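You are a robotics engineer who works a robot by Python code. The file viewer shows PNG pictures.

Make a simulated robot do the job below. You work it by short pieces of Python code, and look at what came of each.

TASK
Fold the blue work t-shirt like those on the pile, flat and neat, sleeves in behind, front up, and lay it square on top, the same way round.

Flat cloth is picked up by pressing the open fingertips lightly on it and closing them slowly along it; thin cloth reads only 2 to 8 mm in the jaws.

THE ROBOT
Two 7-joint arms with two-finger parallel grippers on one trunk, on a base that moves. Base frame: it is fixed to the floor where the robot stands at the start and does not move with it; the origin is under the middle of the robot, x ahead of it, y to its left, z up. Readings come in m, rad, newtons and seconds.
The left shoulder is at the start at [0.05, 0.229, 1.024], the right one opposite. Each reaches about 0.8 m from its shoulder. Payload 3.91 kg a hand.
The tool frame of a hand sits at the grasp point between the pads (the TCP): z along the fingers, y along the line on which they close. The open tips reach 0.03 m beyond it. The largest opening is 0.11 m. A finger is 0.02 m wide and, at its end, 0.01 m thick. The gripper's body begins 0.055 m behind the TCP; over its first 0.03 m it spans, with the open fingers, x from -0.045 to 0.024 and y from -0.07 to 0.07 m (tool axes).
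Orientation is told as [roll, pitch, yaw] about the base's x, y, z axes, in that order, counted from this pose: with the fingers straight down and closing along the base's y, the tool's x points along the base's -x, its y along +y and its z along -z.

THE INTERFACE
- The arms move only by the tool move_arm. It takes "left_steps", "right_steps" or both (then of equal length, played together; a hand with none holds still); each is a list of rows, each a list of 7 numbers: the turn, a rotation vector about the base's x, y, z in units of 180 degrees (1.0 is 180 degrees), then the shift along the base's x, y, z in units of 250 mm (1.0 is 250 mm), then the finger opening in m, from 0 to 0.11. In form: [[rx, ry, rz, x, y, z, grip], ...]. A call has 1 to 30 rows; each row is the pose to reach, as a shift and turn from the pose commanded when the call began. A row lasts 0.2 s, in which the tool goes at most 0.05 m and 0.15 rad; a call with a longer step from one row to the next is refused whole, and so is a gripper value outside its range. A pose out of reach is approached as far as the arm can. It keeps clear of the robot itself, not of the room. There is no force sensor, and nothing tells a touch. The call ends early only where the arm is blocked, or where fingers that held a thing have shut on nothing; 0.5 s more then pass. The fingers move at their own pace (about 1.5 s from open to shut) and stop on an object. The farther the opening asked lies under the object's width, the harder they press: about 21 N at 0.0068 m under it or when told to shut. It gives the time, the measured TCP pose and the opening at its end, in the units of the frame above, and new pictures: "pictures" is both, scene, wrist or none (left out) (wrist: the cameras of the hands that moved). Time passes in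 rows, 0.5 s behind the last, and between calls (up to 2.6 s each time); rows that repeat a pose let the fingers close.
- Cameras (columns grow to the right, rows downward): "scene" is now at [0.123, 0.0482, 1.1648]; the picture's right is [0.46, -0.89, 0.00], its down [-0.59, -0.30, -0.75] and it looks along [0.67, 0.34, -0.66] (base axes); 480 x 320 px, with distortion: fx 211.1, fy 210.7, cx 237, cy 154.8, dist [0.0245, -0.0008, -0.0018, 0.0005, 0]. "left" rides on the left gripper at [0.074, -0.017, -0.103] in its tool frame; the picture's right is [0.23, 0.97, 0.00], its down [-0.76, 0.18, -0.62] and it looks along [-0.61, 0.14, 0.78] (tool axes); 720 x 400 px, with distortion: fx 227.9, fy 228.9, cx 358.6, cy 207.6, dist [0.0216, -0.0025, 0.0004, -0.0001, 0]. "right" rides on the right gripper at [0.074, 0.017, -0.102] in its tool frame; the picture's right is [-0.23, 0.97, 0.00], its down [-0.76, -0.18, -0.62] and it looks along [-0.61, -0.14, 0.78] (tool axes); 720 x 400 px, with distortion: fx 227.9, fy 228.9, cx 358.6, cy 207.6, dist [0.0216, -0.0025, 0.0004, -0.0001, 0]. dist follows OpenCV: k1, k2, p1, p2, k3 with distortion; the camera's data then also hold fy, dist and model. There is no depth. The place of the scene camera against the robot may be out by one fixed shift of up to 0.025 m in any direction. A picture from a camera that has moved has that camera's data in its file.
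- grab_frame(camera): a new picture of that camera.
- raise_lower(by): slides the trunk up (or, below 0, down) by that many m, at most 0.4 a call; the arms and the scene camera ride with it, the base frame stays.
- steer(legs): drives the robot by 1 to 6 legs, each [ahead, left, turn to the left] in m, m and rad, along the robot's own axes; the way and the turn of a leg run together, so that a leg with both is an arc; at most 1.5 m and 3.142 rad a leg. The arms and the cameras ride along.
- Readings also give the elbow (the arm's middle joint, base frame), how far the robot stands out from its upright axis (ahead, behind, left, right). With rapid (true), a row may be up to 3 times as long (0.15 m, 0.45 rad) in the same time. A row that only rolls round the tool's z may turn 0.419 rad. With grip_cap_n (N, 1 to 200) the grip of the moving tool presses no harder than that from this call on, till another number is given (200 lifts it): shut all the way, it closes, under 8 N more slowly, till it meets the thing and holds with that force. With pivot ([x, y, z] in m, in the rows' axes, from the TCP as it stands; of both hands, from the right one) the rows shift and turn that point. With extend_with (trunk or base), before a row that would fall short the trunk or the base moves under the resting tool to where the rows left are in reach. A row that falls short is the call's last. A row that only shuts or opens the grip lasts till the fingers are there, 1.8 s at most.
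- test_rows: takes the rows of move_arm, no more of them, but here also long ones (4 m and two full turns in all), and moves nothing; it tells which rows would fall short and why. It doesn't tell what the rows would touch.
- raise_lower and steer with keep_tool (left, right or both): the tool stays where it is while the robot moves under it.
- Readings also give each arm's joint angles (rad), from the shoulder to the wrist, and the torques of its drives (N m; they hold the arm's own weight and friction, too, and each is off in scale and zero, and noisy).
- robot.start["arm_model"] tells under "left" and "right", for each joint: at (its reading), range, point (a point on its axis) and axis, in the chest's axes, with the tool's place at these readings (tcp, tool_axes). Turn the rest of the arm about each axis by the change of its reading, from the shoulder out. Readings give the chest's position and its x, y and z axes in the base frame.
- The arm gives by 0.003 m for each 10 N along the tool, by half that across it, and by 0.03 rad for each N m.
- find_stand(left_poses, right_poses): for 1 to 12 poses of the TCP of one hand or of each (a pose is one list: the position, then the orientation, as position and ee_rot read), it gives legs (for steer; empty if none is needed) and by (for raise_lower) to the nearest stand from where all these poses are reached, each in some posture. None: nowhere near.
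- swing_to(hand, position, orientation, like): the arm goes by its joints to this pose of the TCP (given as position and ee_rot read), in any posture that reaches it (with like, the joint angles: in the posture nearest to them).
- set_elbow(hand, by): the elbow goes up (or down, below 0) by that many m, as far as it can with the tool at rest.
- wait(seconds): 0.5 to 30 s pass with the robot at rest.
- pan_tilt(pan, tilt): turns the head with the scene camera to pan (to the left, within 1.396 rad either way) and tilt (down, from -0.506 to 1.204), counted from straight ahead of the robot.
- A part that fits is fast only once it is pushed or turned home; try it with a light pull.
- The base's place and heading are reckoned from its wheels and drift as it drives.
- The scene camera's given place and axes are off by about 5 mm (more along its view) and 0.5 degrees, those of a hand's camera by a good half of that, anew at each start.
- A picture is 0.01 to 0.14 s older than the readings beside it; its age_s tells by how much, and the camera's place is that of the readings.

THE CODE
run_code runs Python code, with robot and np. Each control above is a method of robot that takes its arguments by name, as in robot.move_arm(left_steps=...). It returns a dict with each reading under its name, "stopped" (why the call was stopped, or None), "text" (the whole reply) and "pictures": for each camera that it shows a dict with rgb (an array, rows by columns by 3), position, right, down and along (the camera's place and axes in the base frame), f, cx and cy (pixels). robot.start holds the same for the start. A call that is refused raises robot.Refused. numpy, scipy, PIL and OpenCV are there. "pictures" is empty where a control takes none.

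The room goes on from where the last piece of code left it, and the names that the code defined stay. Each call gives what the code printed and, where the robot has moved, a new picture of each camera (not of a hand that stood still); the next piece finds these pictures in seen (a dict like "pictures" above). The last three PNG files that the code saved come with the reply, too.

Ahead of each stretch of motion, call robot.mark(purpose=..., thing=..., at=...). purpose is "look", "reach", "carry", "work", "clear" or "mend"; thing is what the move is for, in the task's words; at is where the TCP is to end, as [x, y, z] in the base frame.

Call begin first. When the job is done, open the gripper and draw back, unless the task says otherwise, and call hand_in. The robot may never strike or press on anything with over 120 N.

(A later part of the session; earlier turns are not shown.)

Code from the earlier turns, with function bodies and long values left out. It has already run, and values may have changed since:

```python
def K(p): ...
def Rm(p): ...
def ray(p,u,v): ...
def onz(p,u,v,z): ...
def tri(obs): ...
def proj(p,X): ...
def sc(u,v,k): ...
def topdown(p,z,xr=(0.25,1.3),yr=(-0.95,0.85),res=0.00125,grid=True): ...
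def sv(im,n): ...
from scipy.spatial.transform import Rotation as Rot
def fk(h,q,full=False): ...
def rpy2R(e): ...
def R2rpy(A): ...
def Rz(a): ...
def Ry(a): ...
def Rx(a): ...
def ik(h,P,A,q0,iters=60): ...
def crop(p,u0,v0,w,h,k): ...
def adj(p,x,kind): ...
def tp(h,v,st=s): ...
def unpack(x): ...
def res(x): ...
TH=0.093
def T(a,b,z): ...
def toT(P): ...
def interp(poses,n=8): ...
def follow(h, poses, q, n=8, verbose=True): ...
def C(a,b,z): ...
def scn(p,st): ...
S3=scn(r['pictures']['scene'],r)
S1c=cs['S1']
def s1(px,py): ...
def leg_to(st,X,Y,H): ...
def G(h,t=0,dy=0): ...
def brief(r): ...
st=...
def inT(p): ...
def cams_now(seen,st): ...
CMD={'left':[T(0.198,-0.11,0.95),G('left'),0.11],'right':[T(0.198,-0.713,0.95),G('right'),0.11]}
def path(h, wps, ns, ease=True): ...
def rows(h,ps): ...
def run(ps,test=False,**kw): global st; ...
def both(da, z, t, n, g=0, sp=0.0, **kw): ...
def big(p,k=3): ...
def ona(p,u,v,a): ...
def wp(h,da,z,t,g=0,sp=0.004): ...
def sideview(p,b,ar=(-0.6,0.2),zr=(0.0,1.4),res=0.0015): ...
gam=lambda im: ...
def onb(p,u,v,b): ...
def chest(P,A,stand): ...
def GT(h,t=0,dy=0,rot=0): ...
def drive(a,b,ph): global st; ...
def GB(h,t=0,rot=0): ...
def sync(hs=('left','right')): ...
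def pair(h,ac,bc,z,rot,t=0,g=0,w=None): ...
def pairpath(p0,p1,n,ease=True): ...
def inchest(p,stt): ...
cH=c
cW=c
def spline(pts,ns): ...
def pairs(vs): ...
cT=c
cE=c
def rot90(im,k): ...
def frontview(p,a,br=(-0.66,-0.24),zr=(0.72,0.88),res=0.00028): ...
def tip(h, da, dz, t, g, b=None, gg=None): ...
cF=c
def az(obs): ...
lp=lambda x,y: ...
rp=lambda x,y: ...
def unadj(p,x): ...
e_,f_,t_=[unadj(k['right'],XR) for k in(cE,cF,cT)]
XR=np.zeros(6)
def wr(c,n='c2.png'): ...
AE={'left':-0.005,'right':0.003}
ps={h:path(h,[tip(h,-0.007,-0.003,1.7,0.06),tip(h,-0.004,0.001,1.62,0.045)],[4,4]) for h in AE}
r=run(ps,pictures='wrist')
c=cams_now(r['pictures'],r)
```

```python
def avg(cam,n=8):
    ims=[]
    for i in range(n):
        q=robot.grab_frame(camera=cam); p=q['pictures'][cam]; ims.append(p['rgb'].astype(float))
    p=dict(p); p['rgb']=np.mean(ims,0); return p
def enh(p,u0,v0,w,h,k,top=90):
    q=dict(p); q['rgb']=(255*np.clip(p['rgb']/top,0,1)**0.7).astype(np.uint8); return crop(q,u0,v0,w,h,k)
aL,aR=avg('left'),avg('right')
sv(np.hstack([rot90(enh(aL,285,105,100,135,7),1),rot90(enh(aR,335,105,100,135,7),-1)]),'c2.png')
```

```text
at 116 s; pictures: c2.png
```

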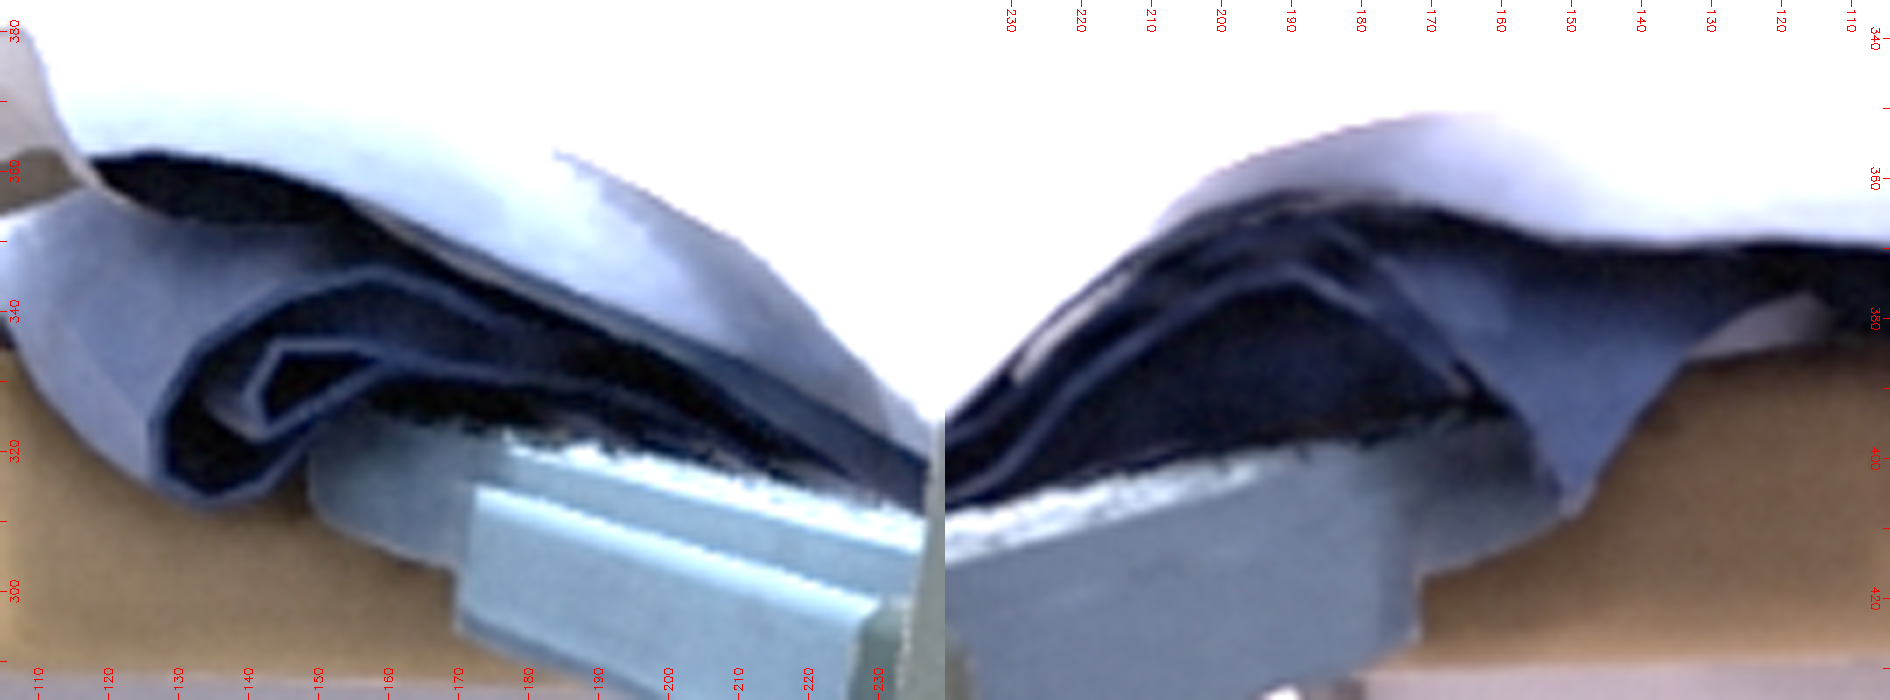

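```python
ps={h:[tip(h,-0.004-0.003*min(1,k/4),0.001,1.62,g,gg=max(g,0.009)) for k,g in enumerate([0.039,0.033,0.027,0.021,0.015,0.009,0.0])] for h in AE}
for h in ps: ps[h]+= [ps[h][-1]]*2
r=run(ps,pictures='wrist')
aL,aR=avg('left',4),avg('right',4)
sv(np.hstack([rot90(enh(aL,315,75,100,165,5,160),1),rot90(enh(aR,305,55,100,185,5,160),-1)]),'c2.png')
```

```text
t 122.6 stopped None base [-0.1113, 0.1456, 0.092] chest z 1.2045 out [0.53, 0.3, 0.4, 0.4]
  left T [-0.0426 -0.3265  0.8008] rpy [1.627, 0.005, -1.478] w 0.0088 q [0.799, 0.391, -1.974, 1.367, -0.899, -1.491, 0.707] tq [11.81, 0.01, 2.59, 1.75, -0.91, -0.59, -0.03]
  right T [-0.0348 -0.5461  0.8056] rpy [-1.624, 0.002, 1.672] w 0.009 q [0.822, 0.372, -1.981, 1.361, -0.869, -1.485, 0.702] tq [9.01, 0.99, 2.71, 0.96, -0.54, -0.73, -0.17]
  err left [-0.0004 -0.0005  0.0004]
  err right [-0.0006 -0.0001  0.0001]
at 123 s; pictures: scene, right, left, c2.png
```

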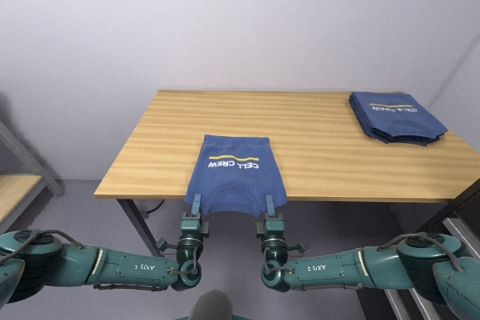

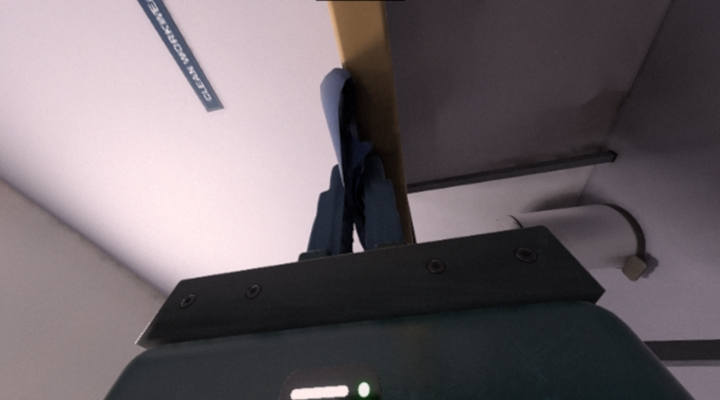

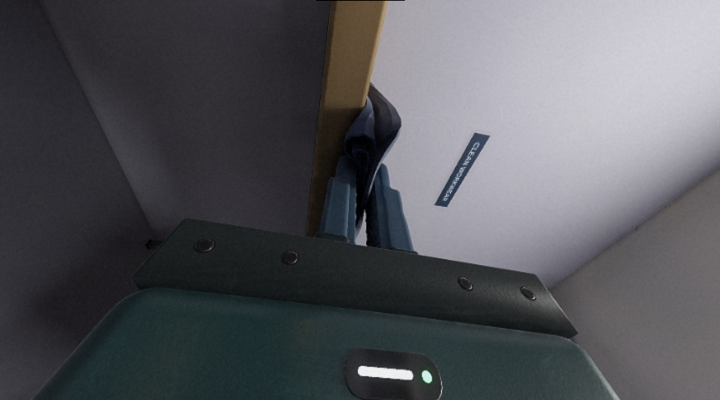

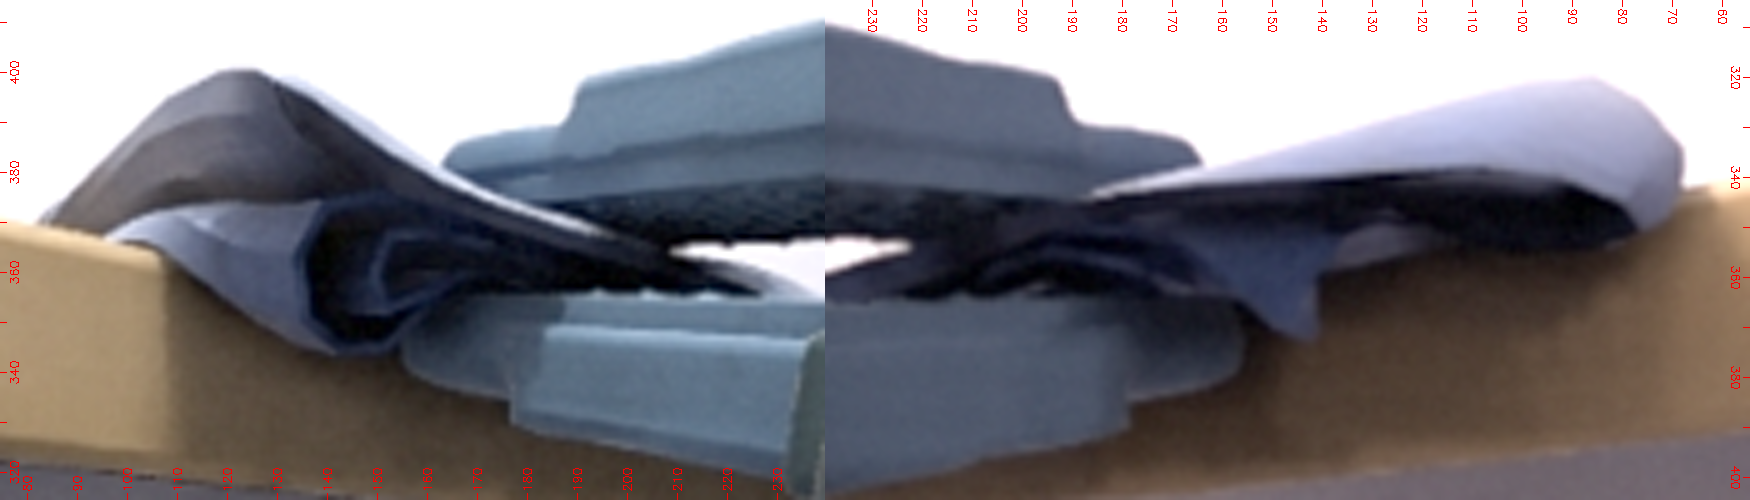

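```python
def pair2(h,ac,bc,z,rot,t,g,w,yw=0.0):
    sg=1 if h=='left' else -1
    d=Rz(rot)@np.array([-sg*0.004,sg*w,0])
    return (T(ac+d[0],bc+d[1],z-sg*0.0025),GB(h,t,rot),g)
def pairs2(vs): return {h:[pair2(h,*v) for v in vs] for h in('left','right')}
PP=[-0.0382,-0.436,0.803,0,1.62,0,0.11]
for h in CMD: print(pair2(h,*PP)[0]-CMD[h][0])
v=spline([PP,[-0.03,-0.436,0.85,0,1.35,0,0.11],[0.03,-0.436,0.98,0,0.8,0,0.11],[0.09,-0.436,1.12,0,0.45,0,0.11],[0.10,-0.436,1.21,0,0.4,0,0.11]],[4,7,7,6])
robot.mark(purpose='carry',thing='the folded t-shirt',at=pair2('left',*v[-1])[0].tolist())
run(pairs2(v),test=True)
r=run(pairs2(v),pictures='both'); PP=list(v[-1])
c=cams_now(r['pictures'],r)
sv(gam(crop(c['scene'],150,20,180,170,6)),'s1.png')
sv(gam(np.hstack([crop(c['left'],250,20,200,220,4),crop(c['right'],270,20,200,220,4)])),'c2.png')
```

```text
[-0.     -0.      0.0001]
[-0. -0. -0.]
every row is in reach
t 127.9 stopped None base [-0.1113, 0.1456, 0.092] chest z 1.2055 out [0.67, 0.3, 0.37, 0.36]
  left T [ 0.0957 -0.3266  1.2068] rpy [0.41, 0.002, -1.48] w 0.0087 q [1.808, 0.298, -1.379, 1.063, 1.36, -1.613, -0.834] tq [19.37, 0.36, 3.71, 0.17, -0.48, 0.28, -0.01]
  right T [ 0.1036 -0.5463  1.2122] rpy [-0.403, -0.009, 1.669] w 0.0088 q [1.812, 0.255, -1.36, 0.983, 1.353, -1.618, -0.862] tq [15.69, 1.17, 4.3, -1.2, -0.29, 0.22, -0.14]
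  err left [-0.0003 -0.0006 -0.0007]
  err right [-0.0004 -0.0003 -0.0003]
at 128 s; pictures: scene, right, left, s1.png, c2.png
```

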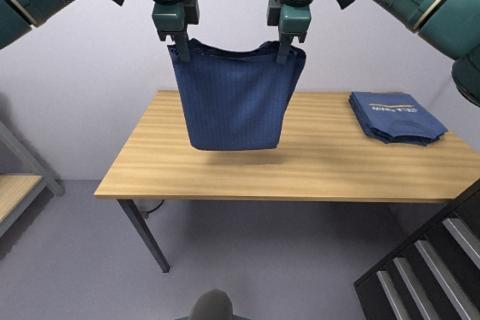

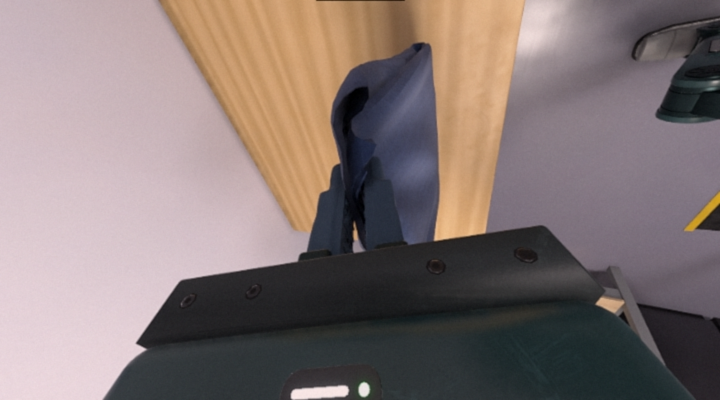

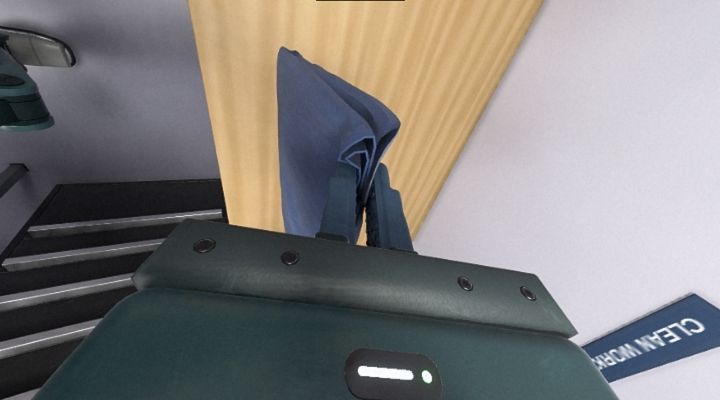

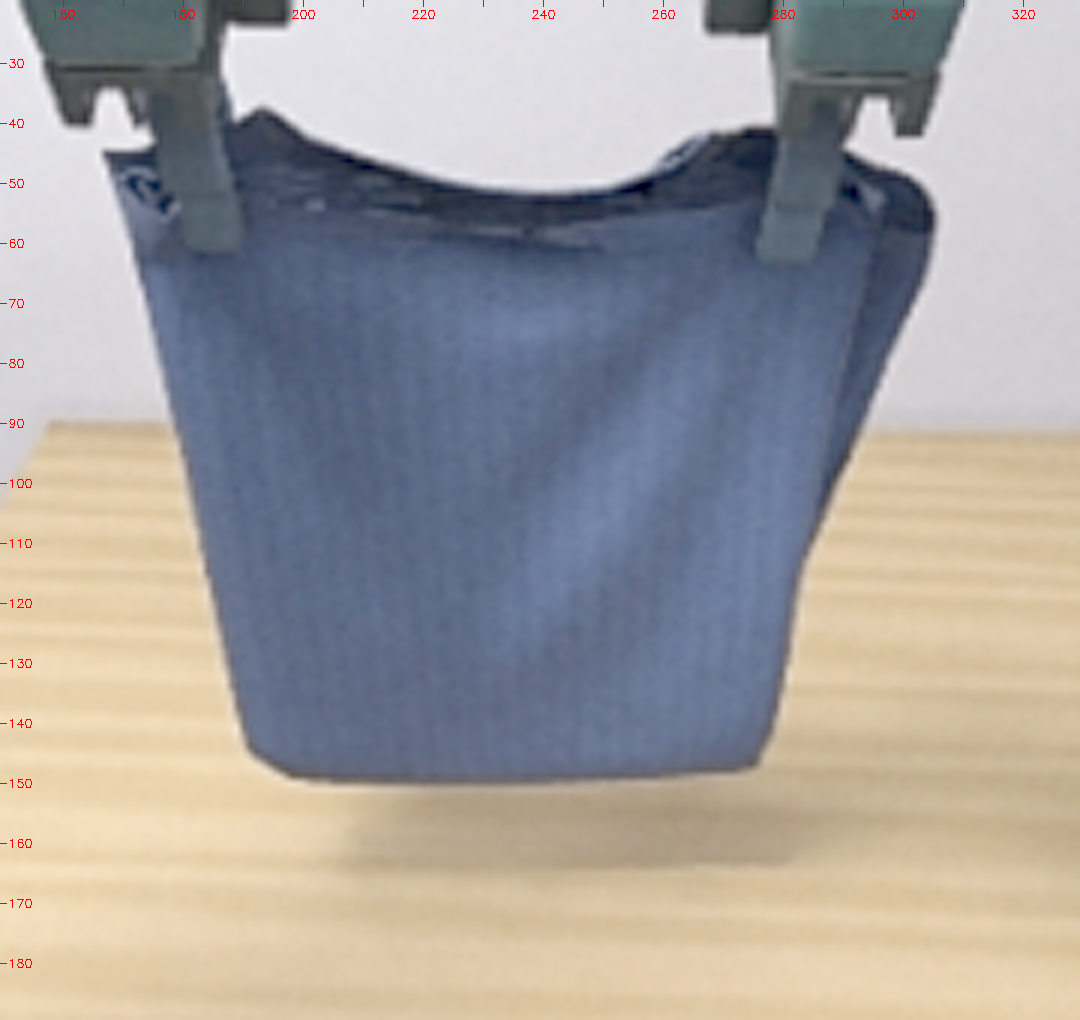

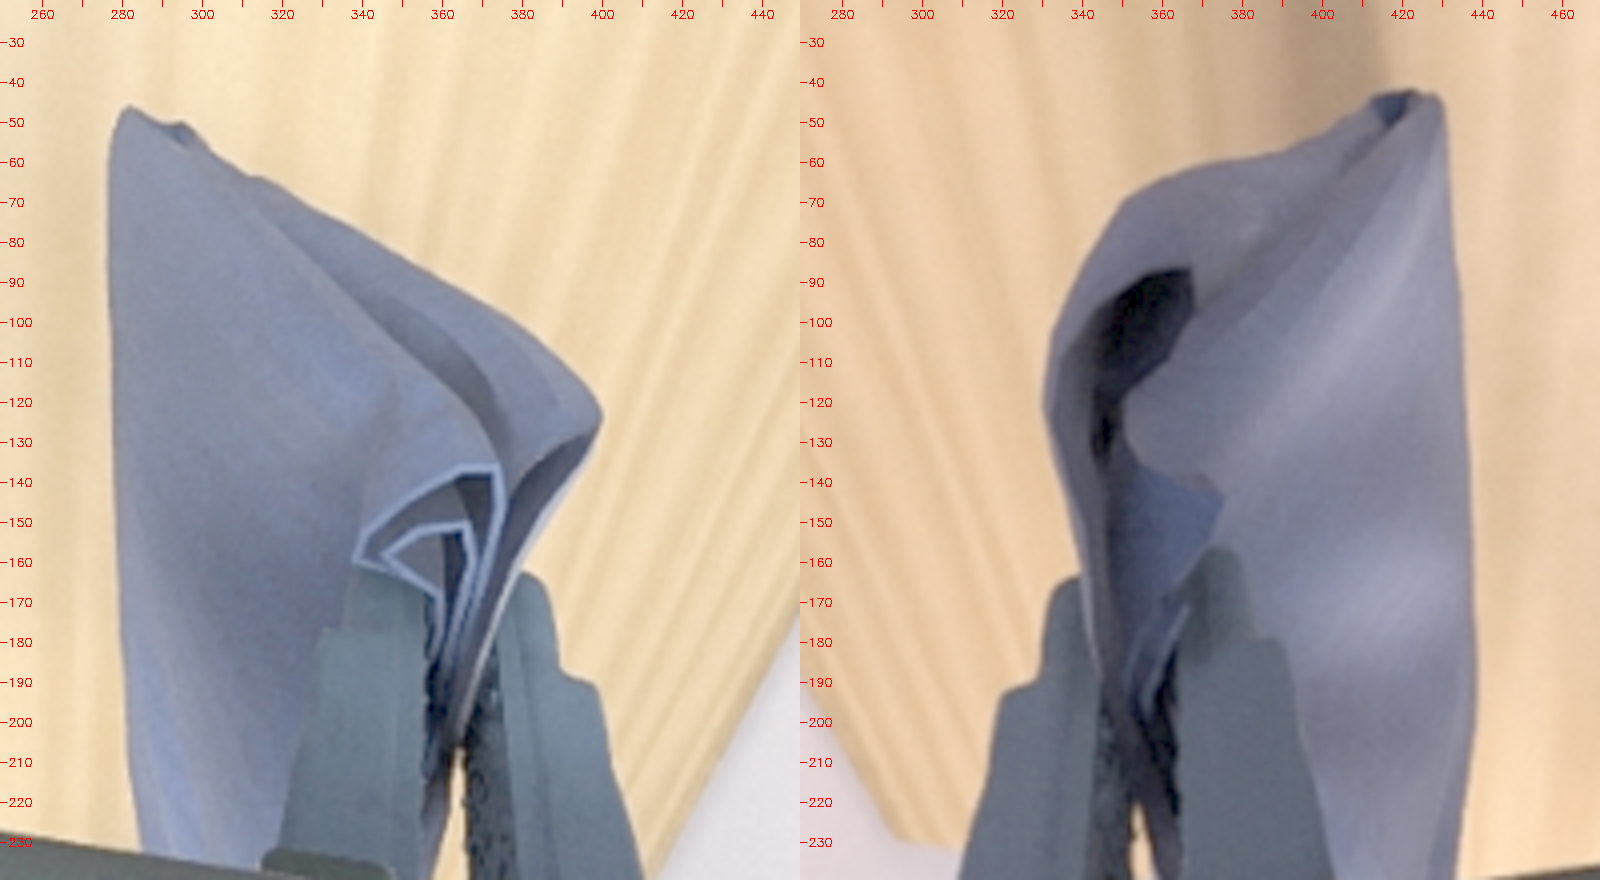

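```python
cG=c
print('bottom',tri([(c['scene'],275.5,147),(c['right'],427,43)]),tri([(c['scene'],191.5,145),(c['left'],282,46)]))
sv(np.hstack([sideview(cW['left'],-0.443-0.11),sideview(cW['left'],-0.443-0.19),sideview(cW['right'],-0.443+0.15)]),'c1.png')
# near and far knee, seen by the left camera, mirrored for stereo
def mirror(p,b0):
    q=dict(p); q['position']=p['position']*[1,-1,1]+[0,2*b0,0]
    for k in('right','down','along'): q[k]=np.array(p[k])*[1,-1,1]
    return q
pl=cW['left']; pm=mirror(pl,-0.443)
print('knee inner',tri([(pl,294,34),(pm,292,103)]),'thigh plate inner',tri([(pl,224,36),(pm,233,108)]))
for n,uv in dict(hip1=(150,174),hip2=(222,150),plate=(163,150),kneeout=(290,133)).items():
    print(n,[onb(pl,*uv,-0.443-w__)-[-0.2993,0,0] for w__ in(0.17,0.2,0.23)])
print('cabinet',tri([(cG['scene'],353,284),(cH['scene'] if False else inT(S1c),*sc(845,885,3))]))
for n,P_ in dict(cab_top=[0.4555,-0.439,0.963],handle=[0.41,-0.41,0.92],handle2=[0.418,-0.422,0.35],pileFL=[1.085,-0.325,.855],pileFR=[1.085,-0.598,.855],hpsL=[0.7335,-0.384,.85],hpsR=[0.735,-0.533,.85]).items(): print(n,toT(P_))
sv(topdown(cG['scene'],0.857,xr=(0.1,0.75),yr=(-1.45,-0.9),res=0.0007),'t0.png')
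```

```text
bottom (array([ 0.1217, -0.5751,  0.9027]), [0.0009, 0.0009]) (array([ 0.1009, -0.3028,  0.9232]), [0.0034, 0.0034])
knee inner (array([-0.1479, -0.3407,  0.3998]), [0.0004, 0.0004]) thigh plate inner (array([-0.2587, -0.3622,  0.6293]), [0.0001, 0.0001])
hip1 [array([-0.0413, -0.613 ,  0.8671]), array([-0.074 , -0.643 ,  0.8297]), array([-0.1067, -0.673 ,  0.7922])]
hip2 [array([ 0.0348, -0.613 ,  0.7113]), array([ 0.0087, -0.643 ,  0.6605]), array([-0.0174, -0.673 ,  0.6096])]
plate [array([-0.0768, -0.613 ,  0.7657]), array([-0.1126, -0.643 ,  0.7195]), array([-0.1483, -0.673 ,  0.6733])]
kneeout [array([ 0.1709, -0.613 ,  0.5083]), array([ 0.1566, -0.643 ,  0.4399]), array([ 0.1422, -0.673 ,  0.3715])]
cabinet (array([-0.0011, -1.1282, -0.038 ]), [0.0029, 0.0029])
cab_top [-0.0226 -1.0771  0.963 ]
handle [-0.0652 -1.044   0.92  ]
handle2 [-0.0584 -1.0566  0.35  ]
pileFL [ 0.6147 -1.022   0.855 ]
pileFR [ 0.5894 -1.2938  0.855 ]
hpsL [ 0.2593 -1.0481  0.85  ]
hpsR [ 0.2469 -1.1966  0.85  ]
at 128 s; pictures: c1.png, t0.png
```

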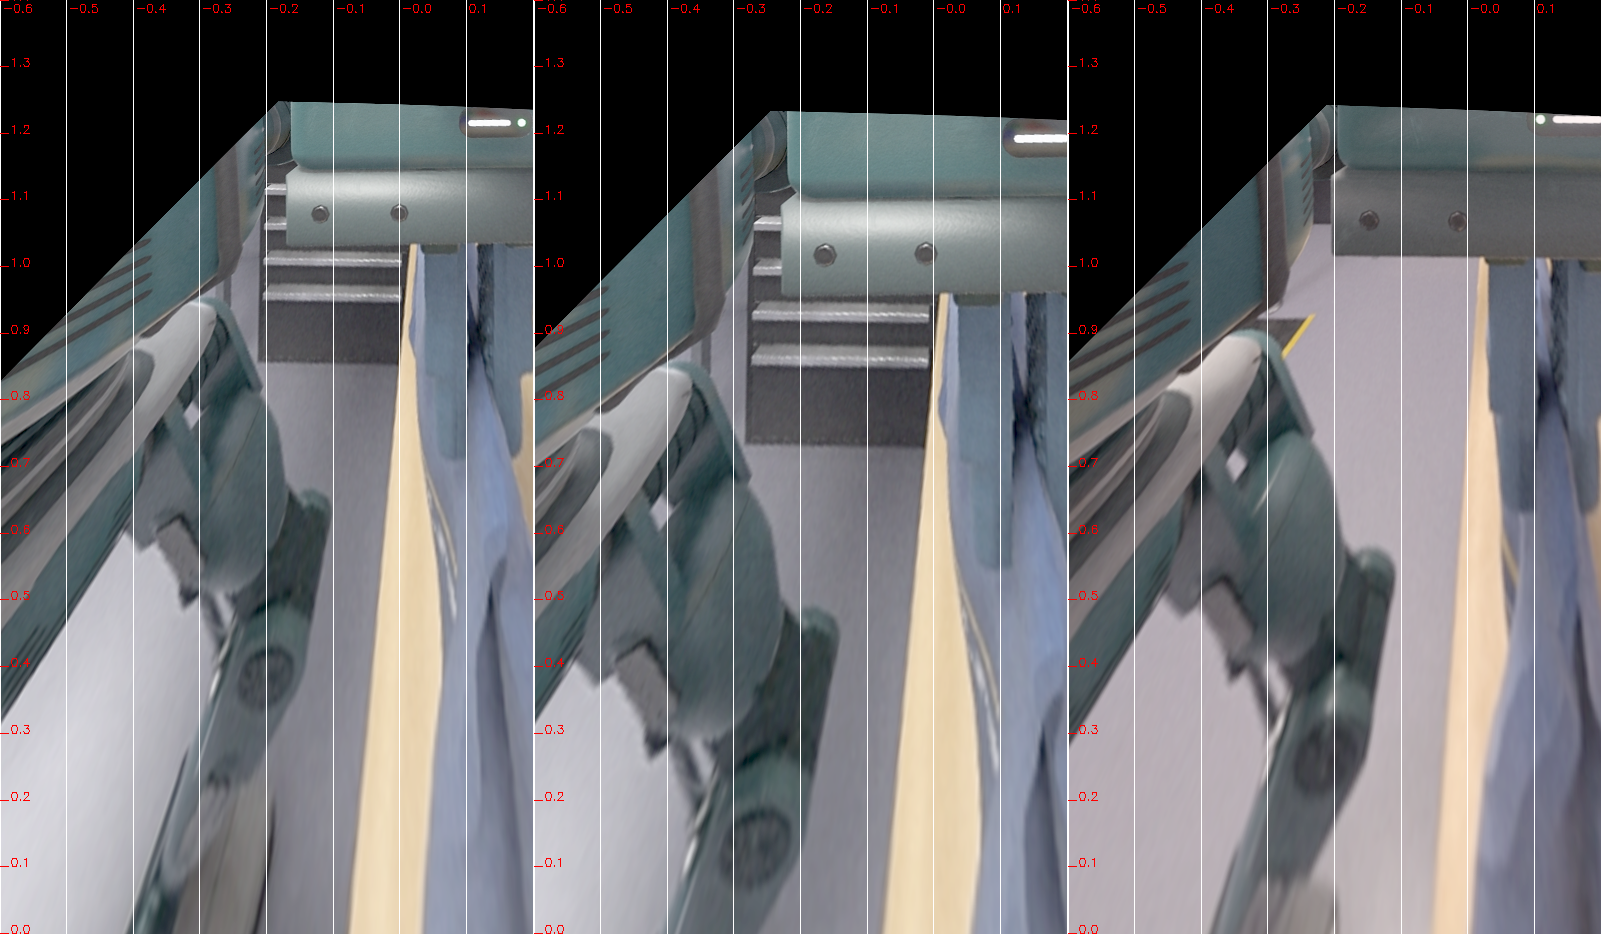

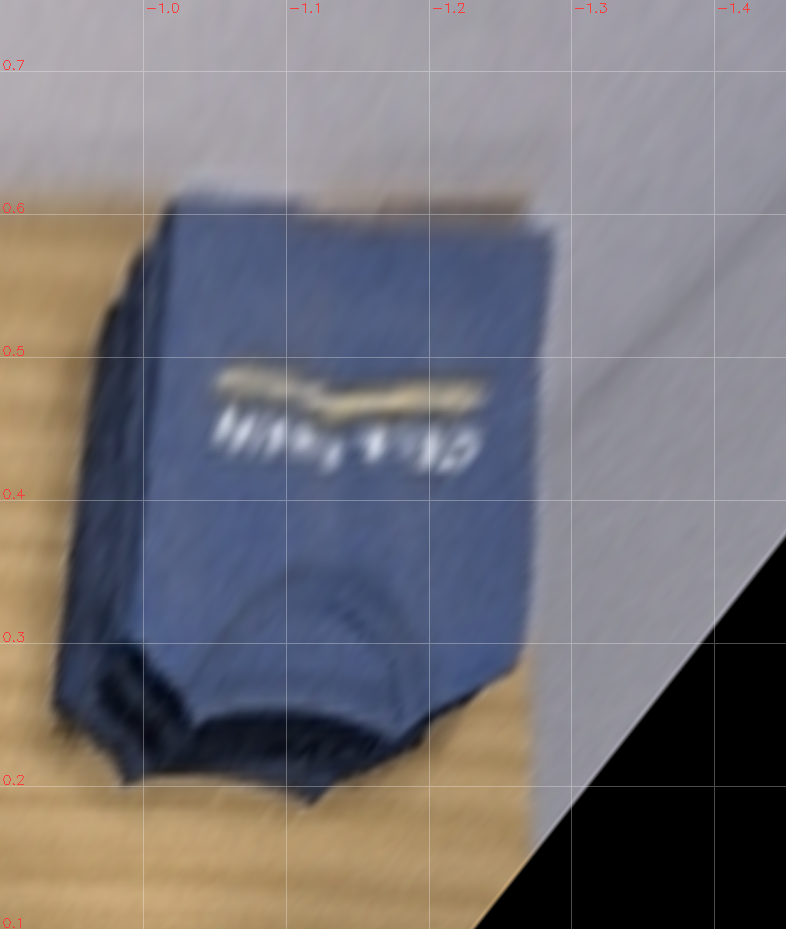

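```python
import time
sv(gam(np.hstack([crop(S1c,305,95,80,60,8),crop(S3,305,140,80,60,8)])),'c1.png')
print('cab corner',tri([(inT(S1c),326.3,117),(inT(S3),323.5,171)]))
print('cab far side',onz(inT(S1c),373,103.5,0.97),onz(inT(S3),414,136,0.97))
def cabclear(h,q,stand):
    a,b,ph,z=stand; p,A,pts,_=fk(h,q,True); f=lambda X:Rz(ph)@X+[a,b,z]
    sh,el,wr_,tc=f(pts[1]),f(pts[3]),f(pts[5]),f(p); d=9
    for P0_,P1_ in((sh,el),(el,wr_),(wr_,wr_+(tc-wr_)*0.5)):
        for u in np.linspace(0,1,12):
            X=P0_+(P1_-P0_)*u; d=min(d,np.linalg.norm([max(X[0]+0.02,0),max(X[1]+1.05,0),max(X[2]-0.975,0)]))
    return d,el
PH=-0.098
def place(h,s_,z,t,yw=0,w=0.11,g=0,db=0):
    # s_: TCP distance along the pile's axis from its far edge (negative = nearer); yw: extra yaw about the fingertips
    sg=1 if h=='left' else -1
    cpt=np.array([0.598,-1.152,0])+Rz(PH)@np.array([s_-sg*0.004,0.007+db+sg*w,z-sg*0.0025])
    f=np.array([np.sin(t),0,-np.cos(t)])*0.03
    return (cpt+Rz(PH)@f-Rz(PH+yw)@f,GT(h,t,0,PH+yw),g)
for stand in[(-0.16,-0.765,-0.30,1.205),(-0.16,-0.765,-0.30,1.26)]:
  for h in('left','right'):
    yw=-0.35 if h=='left' else -0.1
    seq=[place(h,-0.25,1.2,1.0,yw*0.5),place(h,-0.045,1.15,1.45,yw),place(h,-0.12,1.06,1.35,yw*0.7),place(h,-0.22,0.965,1.15,yw*0.3),place(h,-0.31,0.89,1.0,0),place(h,-0.37,0.92,1.0,0)]
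    q=np.array(st[h+'_joint angles']); prev=fk(h,q); print(h,stand)
    for P_,A_,_ in seq:
        nx=chest(P_,A_,stand); q,w__,m=follow(h,[prev,nx],q,10,False); prev=nx
        d,el=cabclear(h,q,stand); print('  ',np.round(q,2),'err %.3f'%w__,'clear %.3f'%d,np.round(el,2))
```

```text
cab corner (array([-0.0066, -1.112 ,  0.9677]), [0.0008, 0.0008])
cab far side [-0.0136 -1.2921  0.97  ] [-0.014  -1.5533  0.97  ]
left (-0.16, -0.765, -0.3, 1.205)
   [ 1.9   0.01 -1.65  1.46  0.91 -1.45 -0.03] err 0.000 clear 0.404 [ 0.23 -0.66  1.3 ]
   [ 1.48 -0.03 -1.5   0.78  0.06 -0.66 -0.13] err 0.000 clear 0.458 [ 0.24 -0.68  1.18]
   [ 1.23  0.   -1.37  1.09 -0.13 -1.03 -0.15] err 0.000 clear 0.368 [ 0.23 -0.66  1.1 ]
   [ 0.99 -0.07 -1.35  1.25 -0.19 -1.38 -0.13] err 0.000 clear 0.257 [ 0.19 -0.68  1.04]
   [ 0.76 -0.16 -1.34  1.28 -0.3  -1.56 -0.08] err 0.000 clear 0.170 [ 0.14 -0.69  0.99]
   [ 0.58 -0.21 -1.25  1.48 -0.51 -1.7  -0.23] err 0.000 clear 0.127 [ 0.09 -0.69  0.96]
right (-0.16, -0.765, -0.3, 1.205)
   [ 1.62  1.03 -1.32  1.71  1.1  -1.   -0.95] err 0.000 clear 0.233 [-0.09 -1.3   1.22]
   [ 1.38  0.41 -1.17  0.74  0.5  -0.27 -0.86] err 0.000 clear 0.195 [ 0.06 -1.19  1.16]
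   [ 1.07  0.65 -1.02  1.21  0.33 -0.42 -0.75] err 0.000 clear 0.117 [-0.01 -1.23  1.09]
   [ 0.83  0.89 -1.01  1.55  0.38 -0.51 -0.72] err 0.000 clear 0.090 [-0.09 -1.27  1.07]
   [ 0.59  1.05 -0.99  1.73  0.34 -0.5  -0.67] err 0.000 clear 0.057 [-0.16 -1.28  1.07]
   [ 0.43  1.25 -0.88  1.99  0.27 -0.54 -0.52] err 0.000 clear 0.074 [-0.21 -1.29  1.11]
left (-0.16, -0.765, -0.3, 1.26)
   [ 1.78  0.01 -1.68  1.5   0.79 -1.45  0.03] err 0.000 clear 0.404 [ 0.24 -0.67  1.32]
   [ 1.37 -0.06 -1.49  0.71 -0.11 -0.62 -0.01] err 0.000 clear 0.458 [ 0.23 -0.69  1.2 ]
   [ 1.12 -0.03 -1.37  1.   -0.27 -0.95 -0.07] err 0.000 clear 0.368 [ 0.22 -0.67  1.13]
   [ 0.89 -0.1  -1.34  1.12 -0.31 -1.27 -0.08] err 0.000 clear 0.257 [ 0.17 -0.68  1.07]
   [ 0.68 -0.19 -1.34  1.12 -0.38 -1.42 -0.01] err 0.000 clear 0.170 [ 0.12 -0.69  1.03]
   [ 0.53 -0.2  -1.29  1.35 -0.54 -1.59 -0.12] err 0.000 clear 0.127 [ 0.08 -0.68  1.  ]
right (-0.16, -0.765, -0.3, 1.26)
   [ 1.5   1.06 -1.34  1.75  0.99 -0.9  -0.88] err 0.000 clear 0.278 [-0.1  -1.3   1.25]
   [ 1.28  0.37 -1.1   0.68  0.29 -0.19 -0.73] err 0.000 clear 0.224 [ 0.06 -1.17  1.18]
   [ 0.97  0.59 -0.96  1.12  0.17 -0.32 -0.68] err 0.000 clear 0.144 [-0.01 -1.22  1.12]
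   [ 0.73  0.82 -0.99  1.43  0.24 -0.41 -0.67] err 0.000 clear 0.110 [-0.09 -1.25  1.1 ]
   [ 0.5   0.95 -0.96  1.59  0.2  -0.41 -0.63] err 0.000 clear 0.068 [-0.15 -1.26  1.1 ]
   [ 0.3   1.14 -0.82  1.86  0.12 -0.46 -0.5 ] err 0.000 clear 0.077 [-0.21 -1.28  1.13]
at 128 s; pictures: c1.png
```

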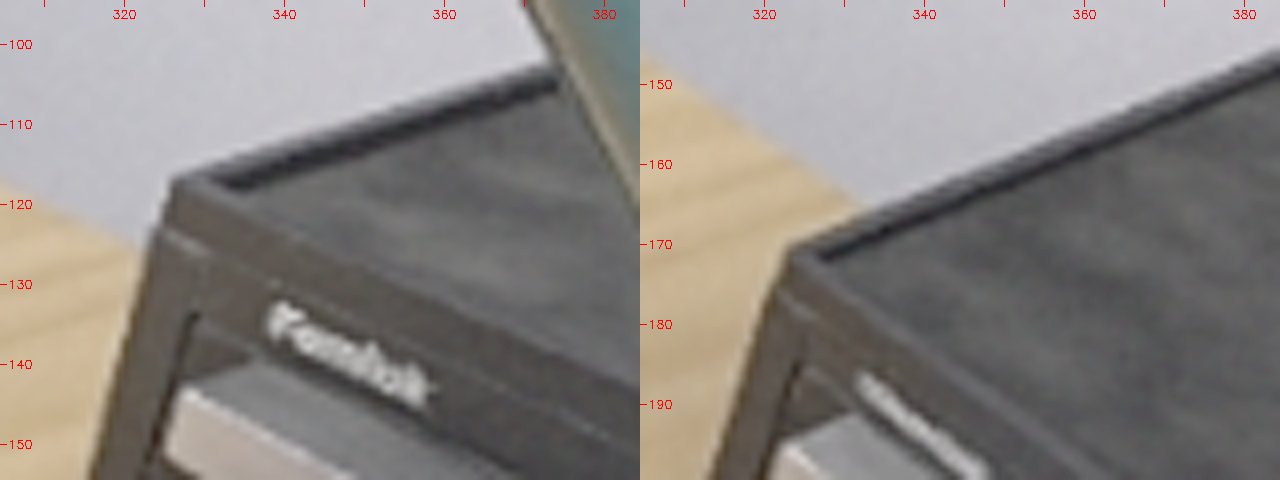

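```python
robot.mark(purpose='carry',thing='the folded t-shirt',at=T(0.47,-0.85,1.26).tolist())
r=robot.raise_lower(by=0.05); st=r; sync()
robot.pan_tilt(pan=-0.3,tilt=0.62)
r=drive(-0.17,-0.775,-0.28)
```

```text
t 138.0 stopped stopped in leg 1: the robot was blocked (the scanner: something stands in the base's way); the commanded pose is now the measured one base [0.2417, -0.1121, -0.145] chest z 1.2536 out [0.67, 0.3, 0.37, 0.36]
  left T [ 0.4327 -0.7647  1.2571] rpy [0.405, 0.002, -1.715] w 0.0087 q [1.822, 0.295, -1.398, 1.049, 1.381, -1.607, -0.84] tq [19.04, 0.07, 3.63, -0.14, -0.43, 0.3, -0.03]
  right T [ 0.3887 -0.9801  1.2619] rpy [-0.403, -0.007, 1.433] w 0.0088 q [1.827, 0.253, -1.388, 0.977, 1.377, -1.607, -0.862] tq [15.64, 1.37, 4.1, -0.78, -0.25, 0.12, -0.14]
  base T [-0.2051 -0.7317  0.    ] -0.238
  err left [-0.0006  0.0017  0.0014]
  err right [-0.0008  0.002   0.0008]
at 138 s; pictures: scene, right, left
```

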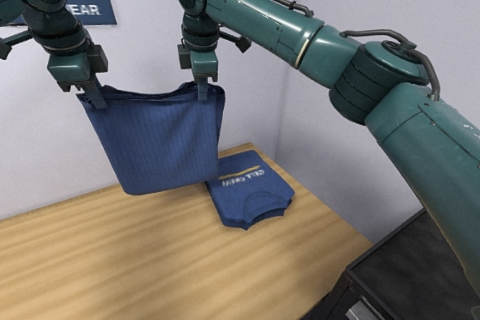

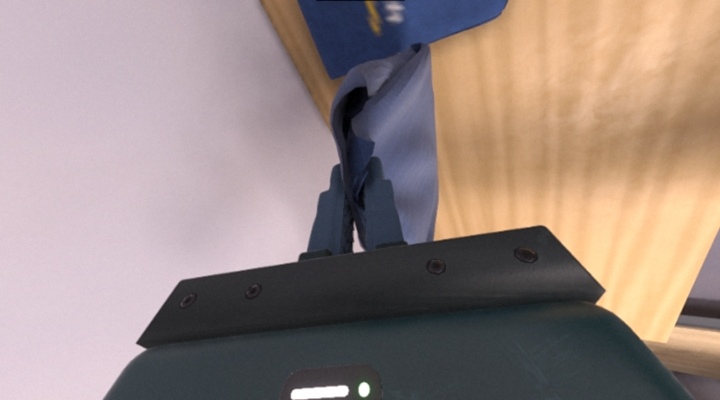

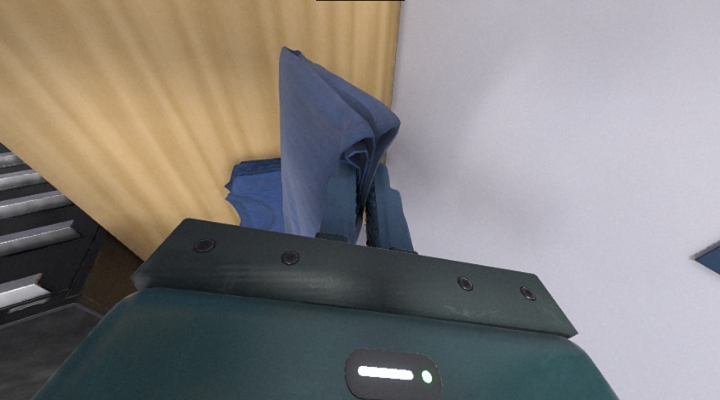

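```python
sync()
r=drive(-0.145,-0.727,-0.31)
```

```text
t 139.7 stopped stopped in leg 1: the robot was blocked (the scanner: something stands in the base's way); the commanded pose is now the measured one base [0.2417, -0.1121, -0.145] chest z 1.2536 out [0.67, 0.3, 0.37, 0.36]
  left T [ 0.4326 -0.7648  1.2571] rpy [0.405, 0.002, -1.715] w 0.0087 q [1.822, 0.295, -1.398, 1.049, 1.381, -1.607, -0.84] tq [19.04, 0.12, 3.65, -0.14, -0.43, 0.32, -0.05]
  right T [ 0.3887 -0.98    1.2619] rpy [-0.403, -0.007, 1.433] w 0.0088 q [1.827, 0.253, -1.388, 0.977, 1.377, -1.607, -0.862] tq [15.64, 1.51, 4.35, -1.02, -0.22, 0.15, -0.14]
  base T [-0.2051 -0.7317  0.    ] -0.238
  err left [-0.     -0.0001  0.    ]
  err right [0.     0.0001 0.    ]
at 140 s; pictures: scene
```

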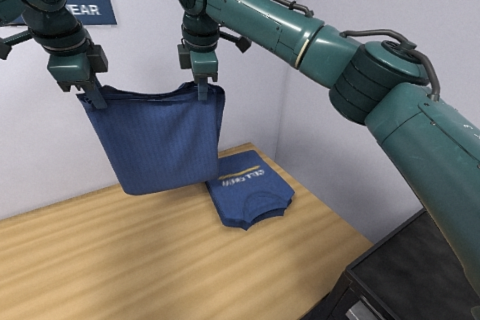

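```python
sync()
r=drive(-0.14,-0.722,-0.238)
```

```text
t 141.4 stopped stopped in leg 1: the robot was blocked (the scanner: something stands in the base's way); the commanded pose is now the measured one base [0.2417, -0.1121, -0.145] chest z 1.2536 out [0.67, 0.3, 0.37, 0.36]
  left T [ 0.4326 -0.7648  1.2571] rpy [0.405, 0.002, -1.715] w 0.0087 q [1.822, 0.295, -1.398, 1.049, 1.381, -1.607, -0.84] tq [19.11, 0.06, 3.58, -0.12, -0.46, 0.33, -0.05]
  right T [ 0.3887 -0.9801  1.2619] rpy [-0.403, -0.007, 1.433] w 0.0088 q [1.827, 0.253, -1.388, 0.977, 1.377, -1.607, -0.862] tq [15.87, 1.41, 4.14, -1.07, -0.22, 0.15, -0.11]
  base T [-0.2051 -0.7317  0.    ] -0.238
  err left [0. 0. 0.]
  err right [-0.     -0.0001  0.    ]
at 141 s; pictures: scene
```

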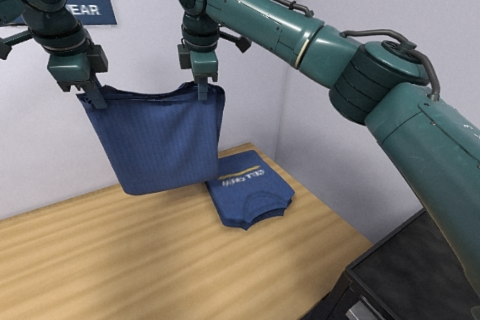

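```python
sync()
r=drive(-0.21,-0.803,-0.238)
```

```text
t 144.8 stopped stopped in leg 1: the robot was blocked (the scanner: something stands in the base's way); the commanded pose is now the measured one base [0.2412, -0.1566, -0.14] chest z 1.2535 out [0.67, 0.3, 0.37, 0.36]
  left T [ 0.4302 -0.8086  1.257 ] rpy [0.405, 0.002, -1.714] w 0.0087 q [1.822, 0.295, -1.398, 1.049, 1.381, -1.607, -0.84] tq [18.94, 0.17, 3.66, -0.05, -0.45, 0.32, -0.03]
  right T [ 0.3862 -1.0242  1.2619] rpy [-0.403, -0.007, 1.433] w 0.0088 q [1.827, 0.253, -1.388, 0.977, 1.377, -1.607, -0.862] tq [15.74, 1.04, 4.17, -1.28, -0.21, 0.16, -0.16]
  base T [-0.2098 -0.776   0.    ] -0.233
  err left [ 0.002  -0.0028 -0.0001]
  err right [ 0.0009 -0.0028  0.    ]
at 145 s; pictures: scene, right, left
```

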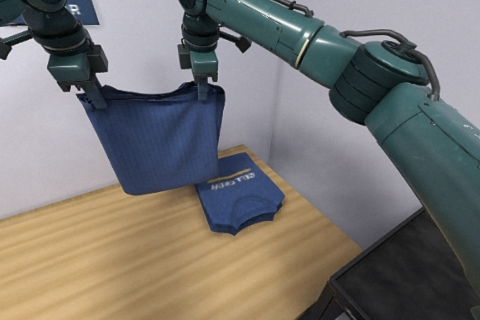

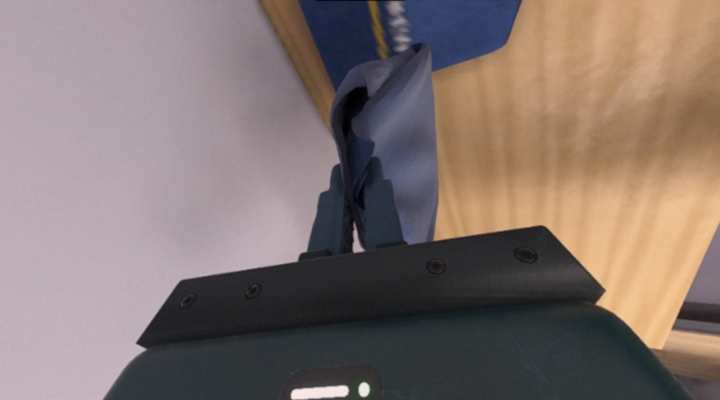

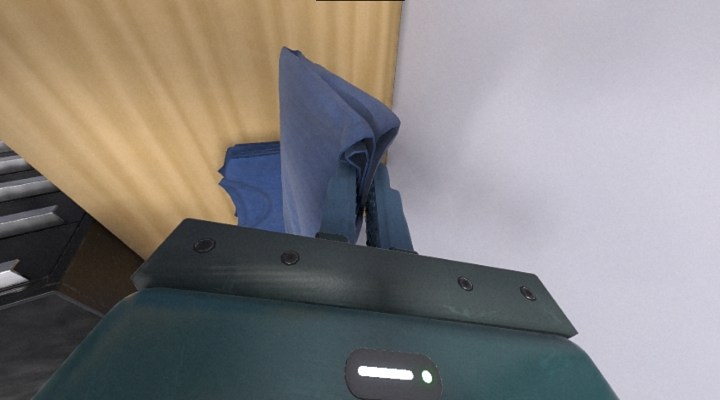

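```python
c=cams_now(seen,st); cP=c
sv(crop(c['scene'],180,140,120,105,10),'c1.png')
sv(np.hstack([topdown(c[k],0.857,xr=(0.15,0.7),yr=(-1.37,-0.93),res=0.0008) for k in('scene','left','right')]),'t0.png')
sync()
bx=toT([*st['robot x, y, heading'][:2],0]); ph=st['robot x, y, heading'][2]-TH
SH={h:np.array([bx[0],bx[1],st['chest position'][2]])+Rz(ph)@np.array([0.05,sg*0.229,0]) for h,sg in(('left',1),('right',-1))}
print(SH)
for h in CMD: print(h,toT(CMD[h][0]),Rot.from_matrix(CMD[h][1]@rpy2R(st[h+'_ee_rot']).T).as_rotvec())
```

```text
{'left': array([-0.1082, -0.5647,  1.2535]), 'right': array([-0.214 , -1.0103,  1.2535])}
left [ 0.4302 -0.8086  1.257 ] [-0.0013  0.0052  0.0042]
right [ 0.3862 -1.0242  1.2619] [-0.0065  0.0039 -0.0012]
at 145 s; pictures: c1.png, t0.png
```

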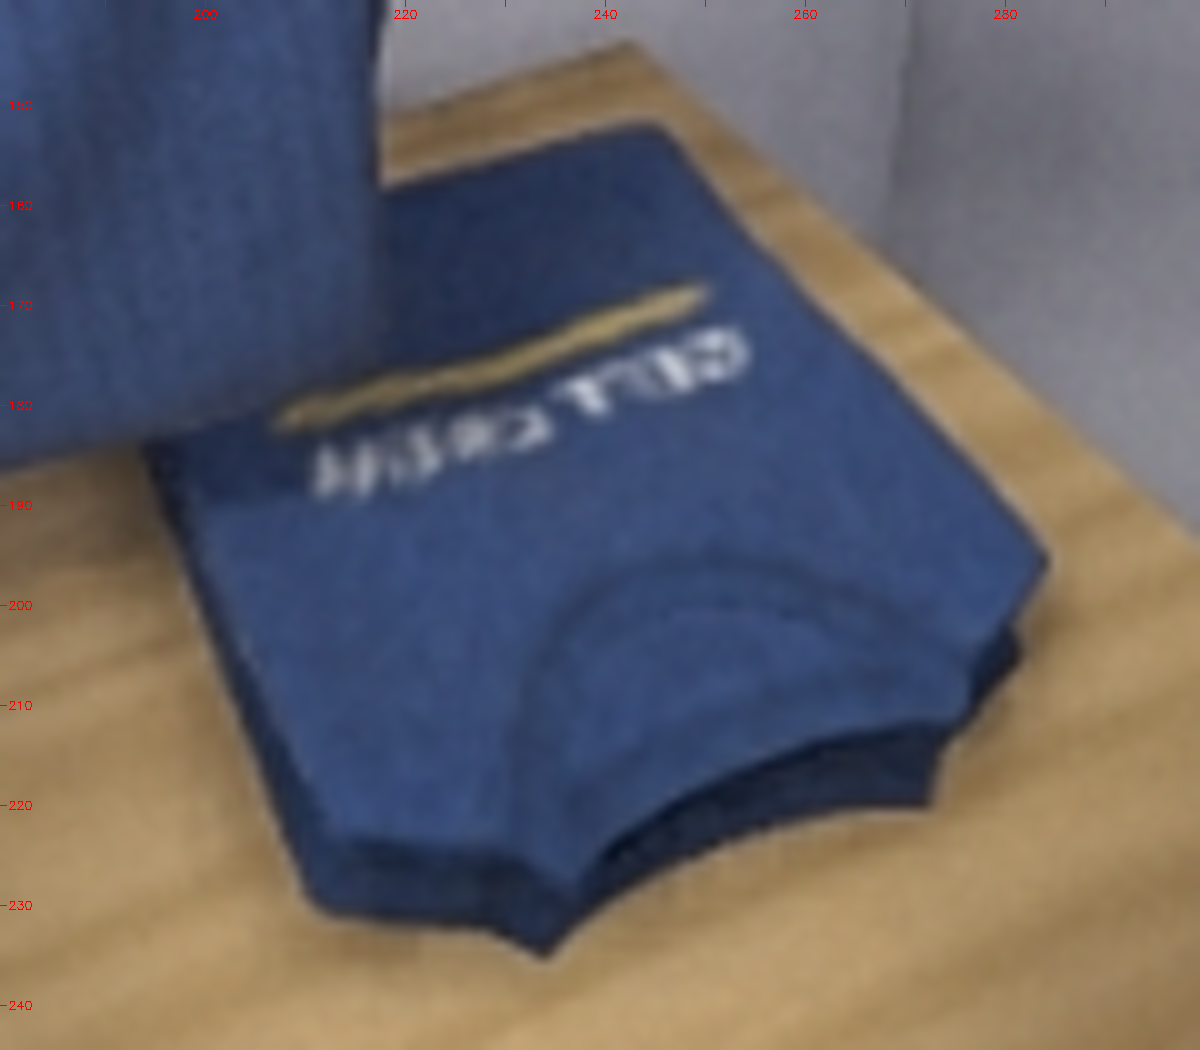

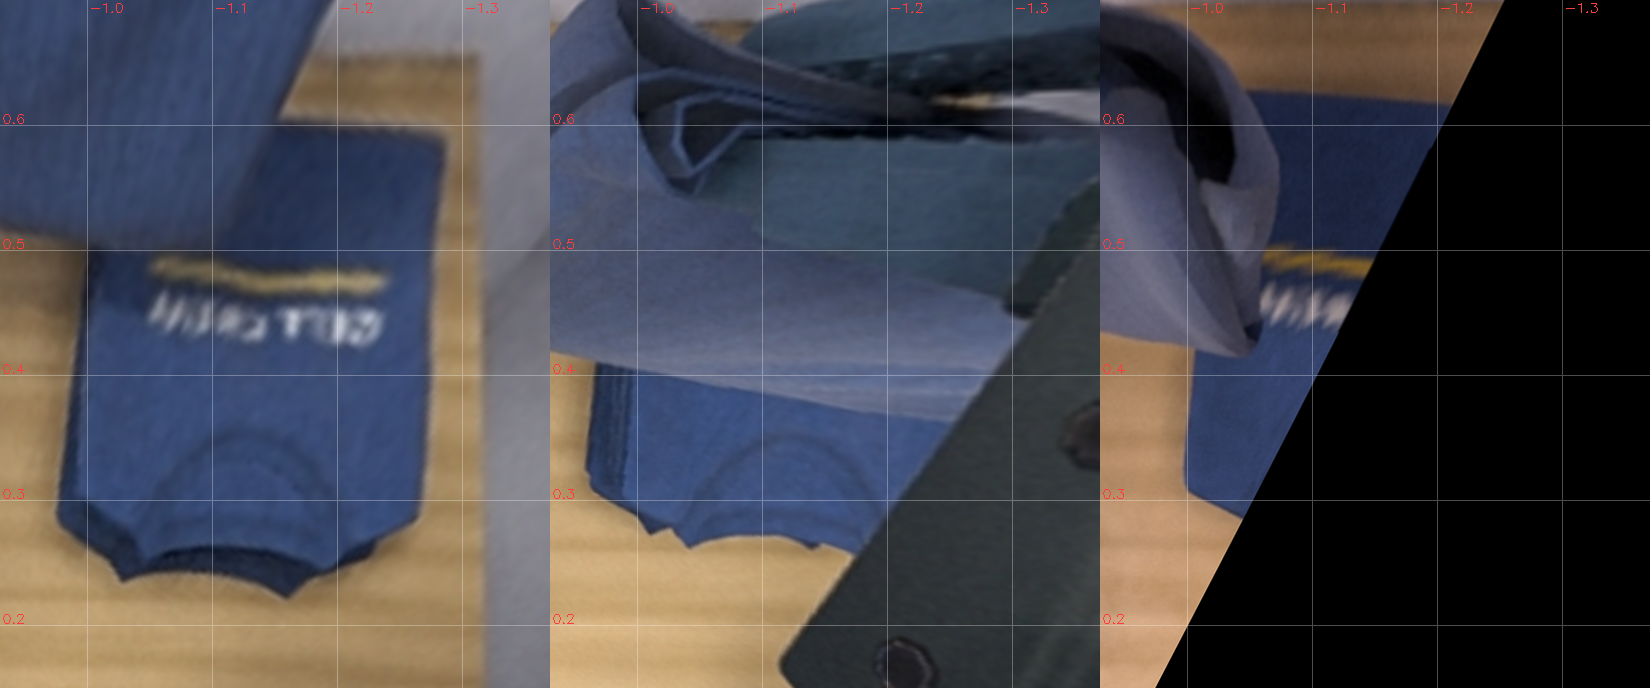

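```python
PH=-0.08; PF=np.array([0.602,-1.153,0])
def plc(h,s_,z,t,k=0,w=0.11,g=0,db=0.007,ds=0.0):
    # s_: fingertips along the pile's axis from its far edge; z: fingertip height; k: share of the extra yaw; ds: left hand lags by this
    sg=1 if h=='left' else -1; yw=k*(-0.42 if h=='left' else -0.18)
    tipP=PF+Rz(PH)@np.array([s_-sg*0.004-(ds if h=='left' else 0),db+sg*w,z-sg*0.0025])
    f=np.array([np.sin(t),0,-np.cos(t)])*0.03
    return (T(*(tipP-Rz(PH+yw)@f)),GB(h,t,PH+yw),g)
def plcs(vs): return {h:[plc(h,*v) for v in vs] for h in('left','right')}
HOV=[-0.10,1.165,1.55,0.9,0.11,0,0.007,0.01]
ps={h:path(h,[plc(h,*HOV)],[16]) for h in CMD}
for s_,ds in((-0.035,0.0),(-0.03,0.015),(-0.025,0.015),(-0.02,0.02)):
    far=[s_,1.15,1.55,1,0.11,0,0.007,ds]
    print(s_,ds,[round(float(np.linalg.norm(toT(plc(h,*far)[0]-0.19*plc(h,*far)[1][:,2])-SH[h])),3) for h in CMD])
    run({h:ps[h]+[plc(h,*v) for v in spline([HOV,far],[2])] for h in CMD},test=True)
```

```text
-0.035 0.0 [0.616, 0.602]
left hand would fall short: row 18 (row 18: joint 2, 4 at its end (1 is at the shoulder); short by 0.007 m and 0.0 rad; the last pose is in reach with the trunk moved by -0.05 m; with extend_with the robot looks for a place from which the rows are in reach)
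-0.03 0.015 [0.608, 0.607]
every row is in reach
-0.025 0.015 [0.612, 0.612]
every row is in reach
-0.02 0.02 [0.612, 0.616]
right hand would fall short: row 18 (row 18: the arm is stretched; short by 0.008 m and 0.0 rad; the last pose is in reach with the trunk moved by -0.05 m; with extend_with the robot looks for a place from which the rows are in reach)
at 145 s; pictures: scene
```

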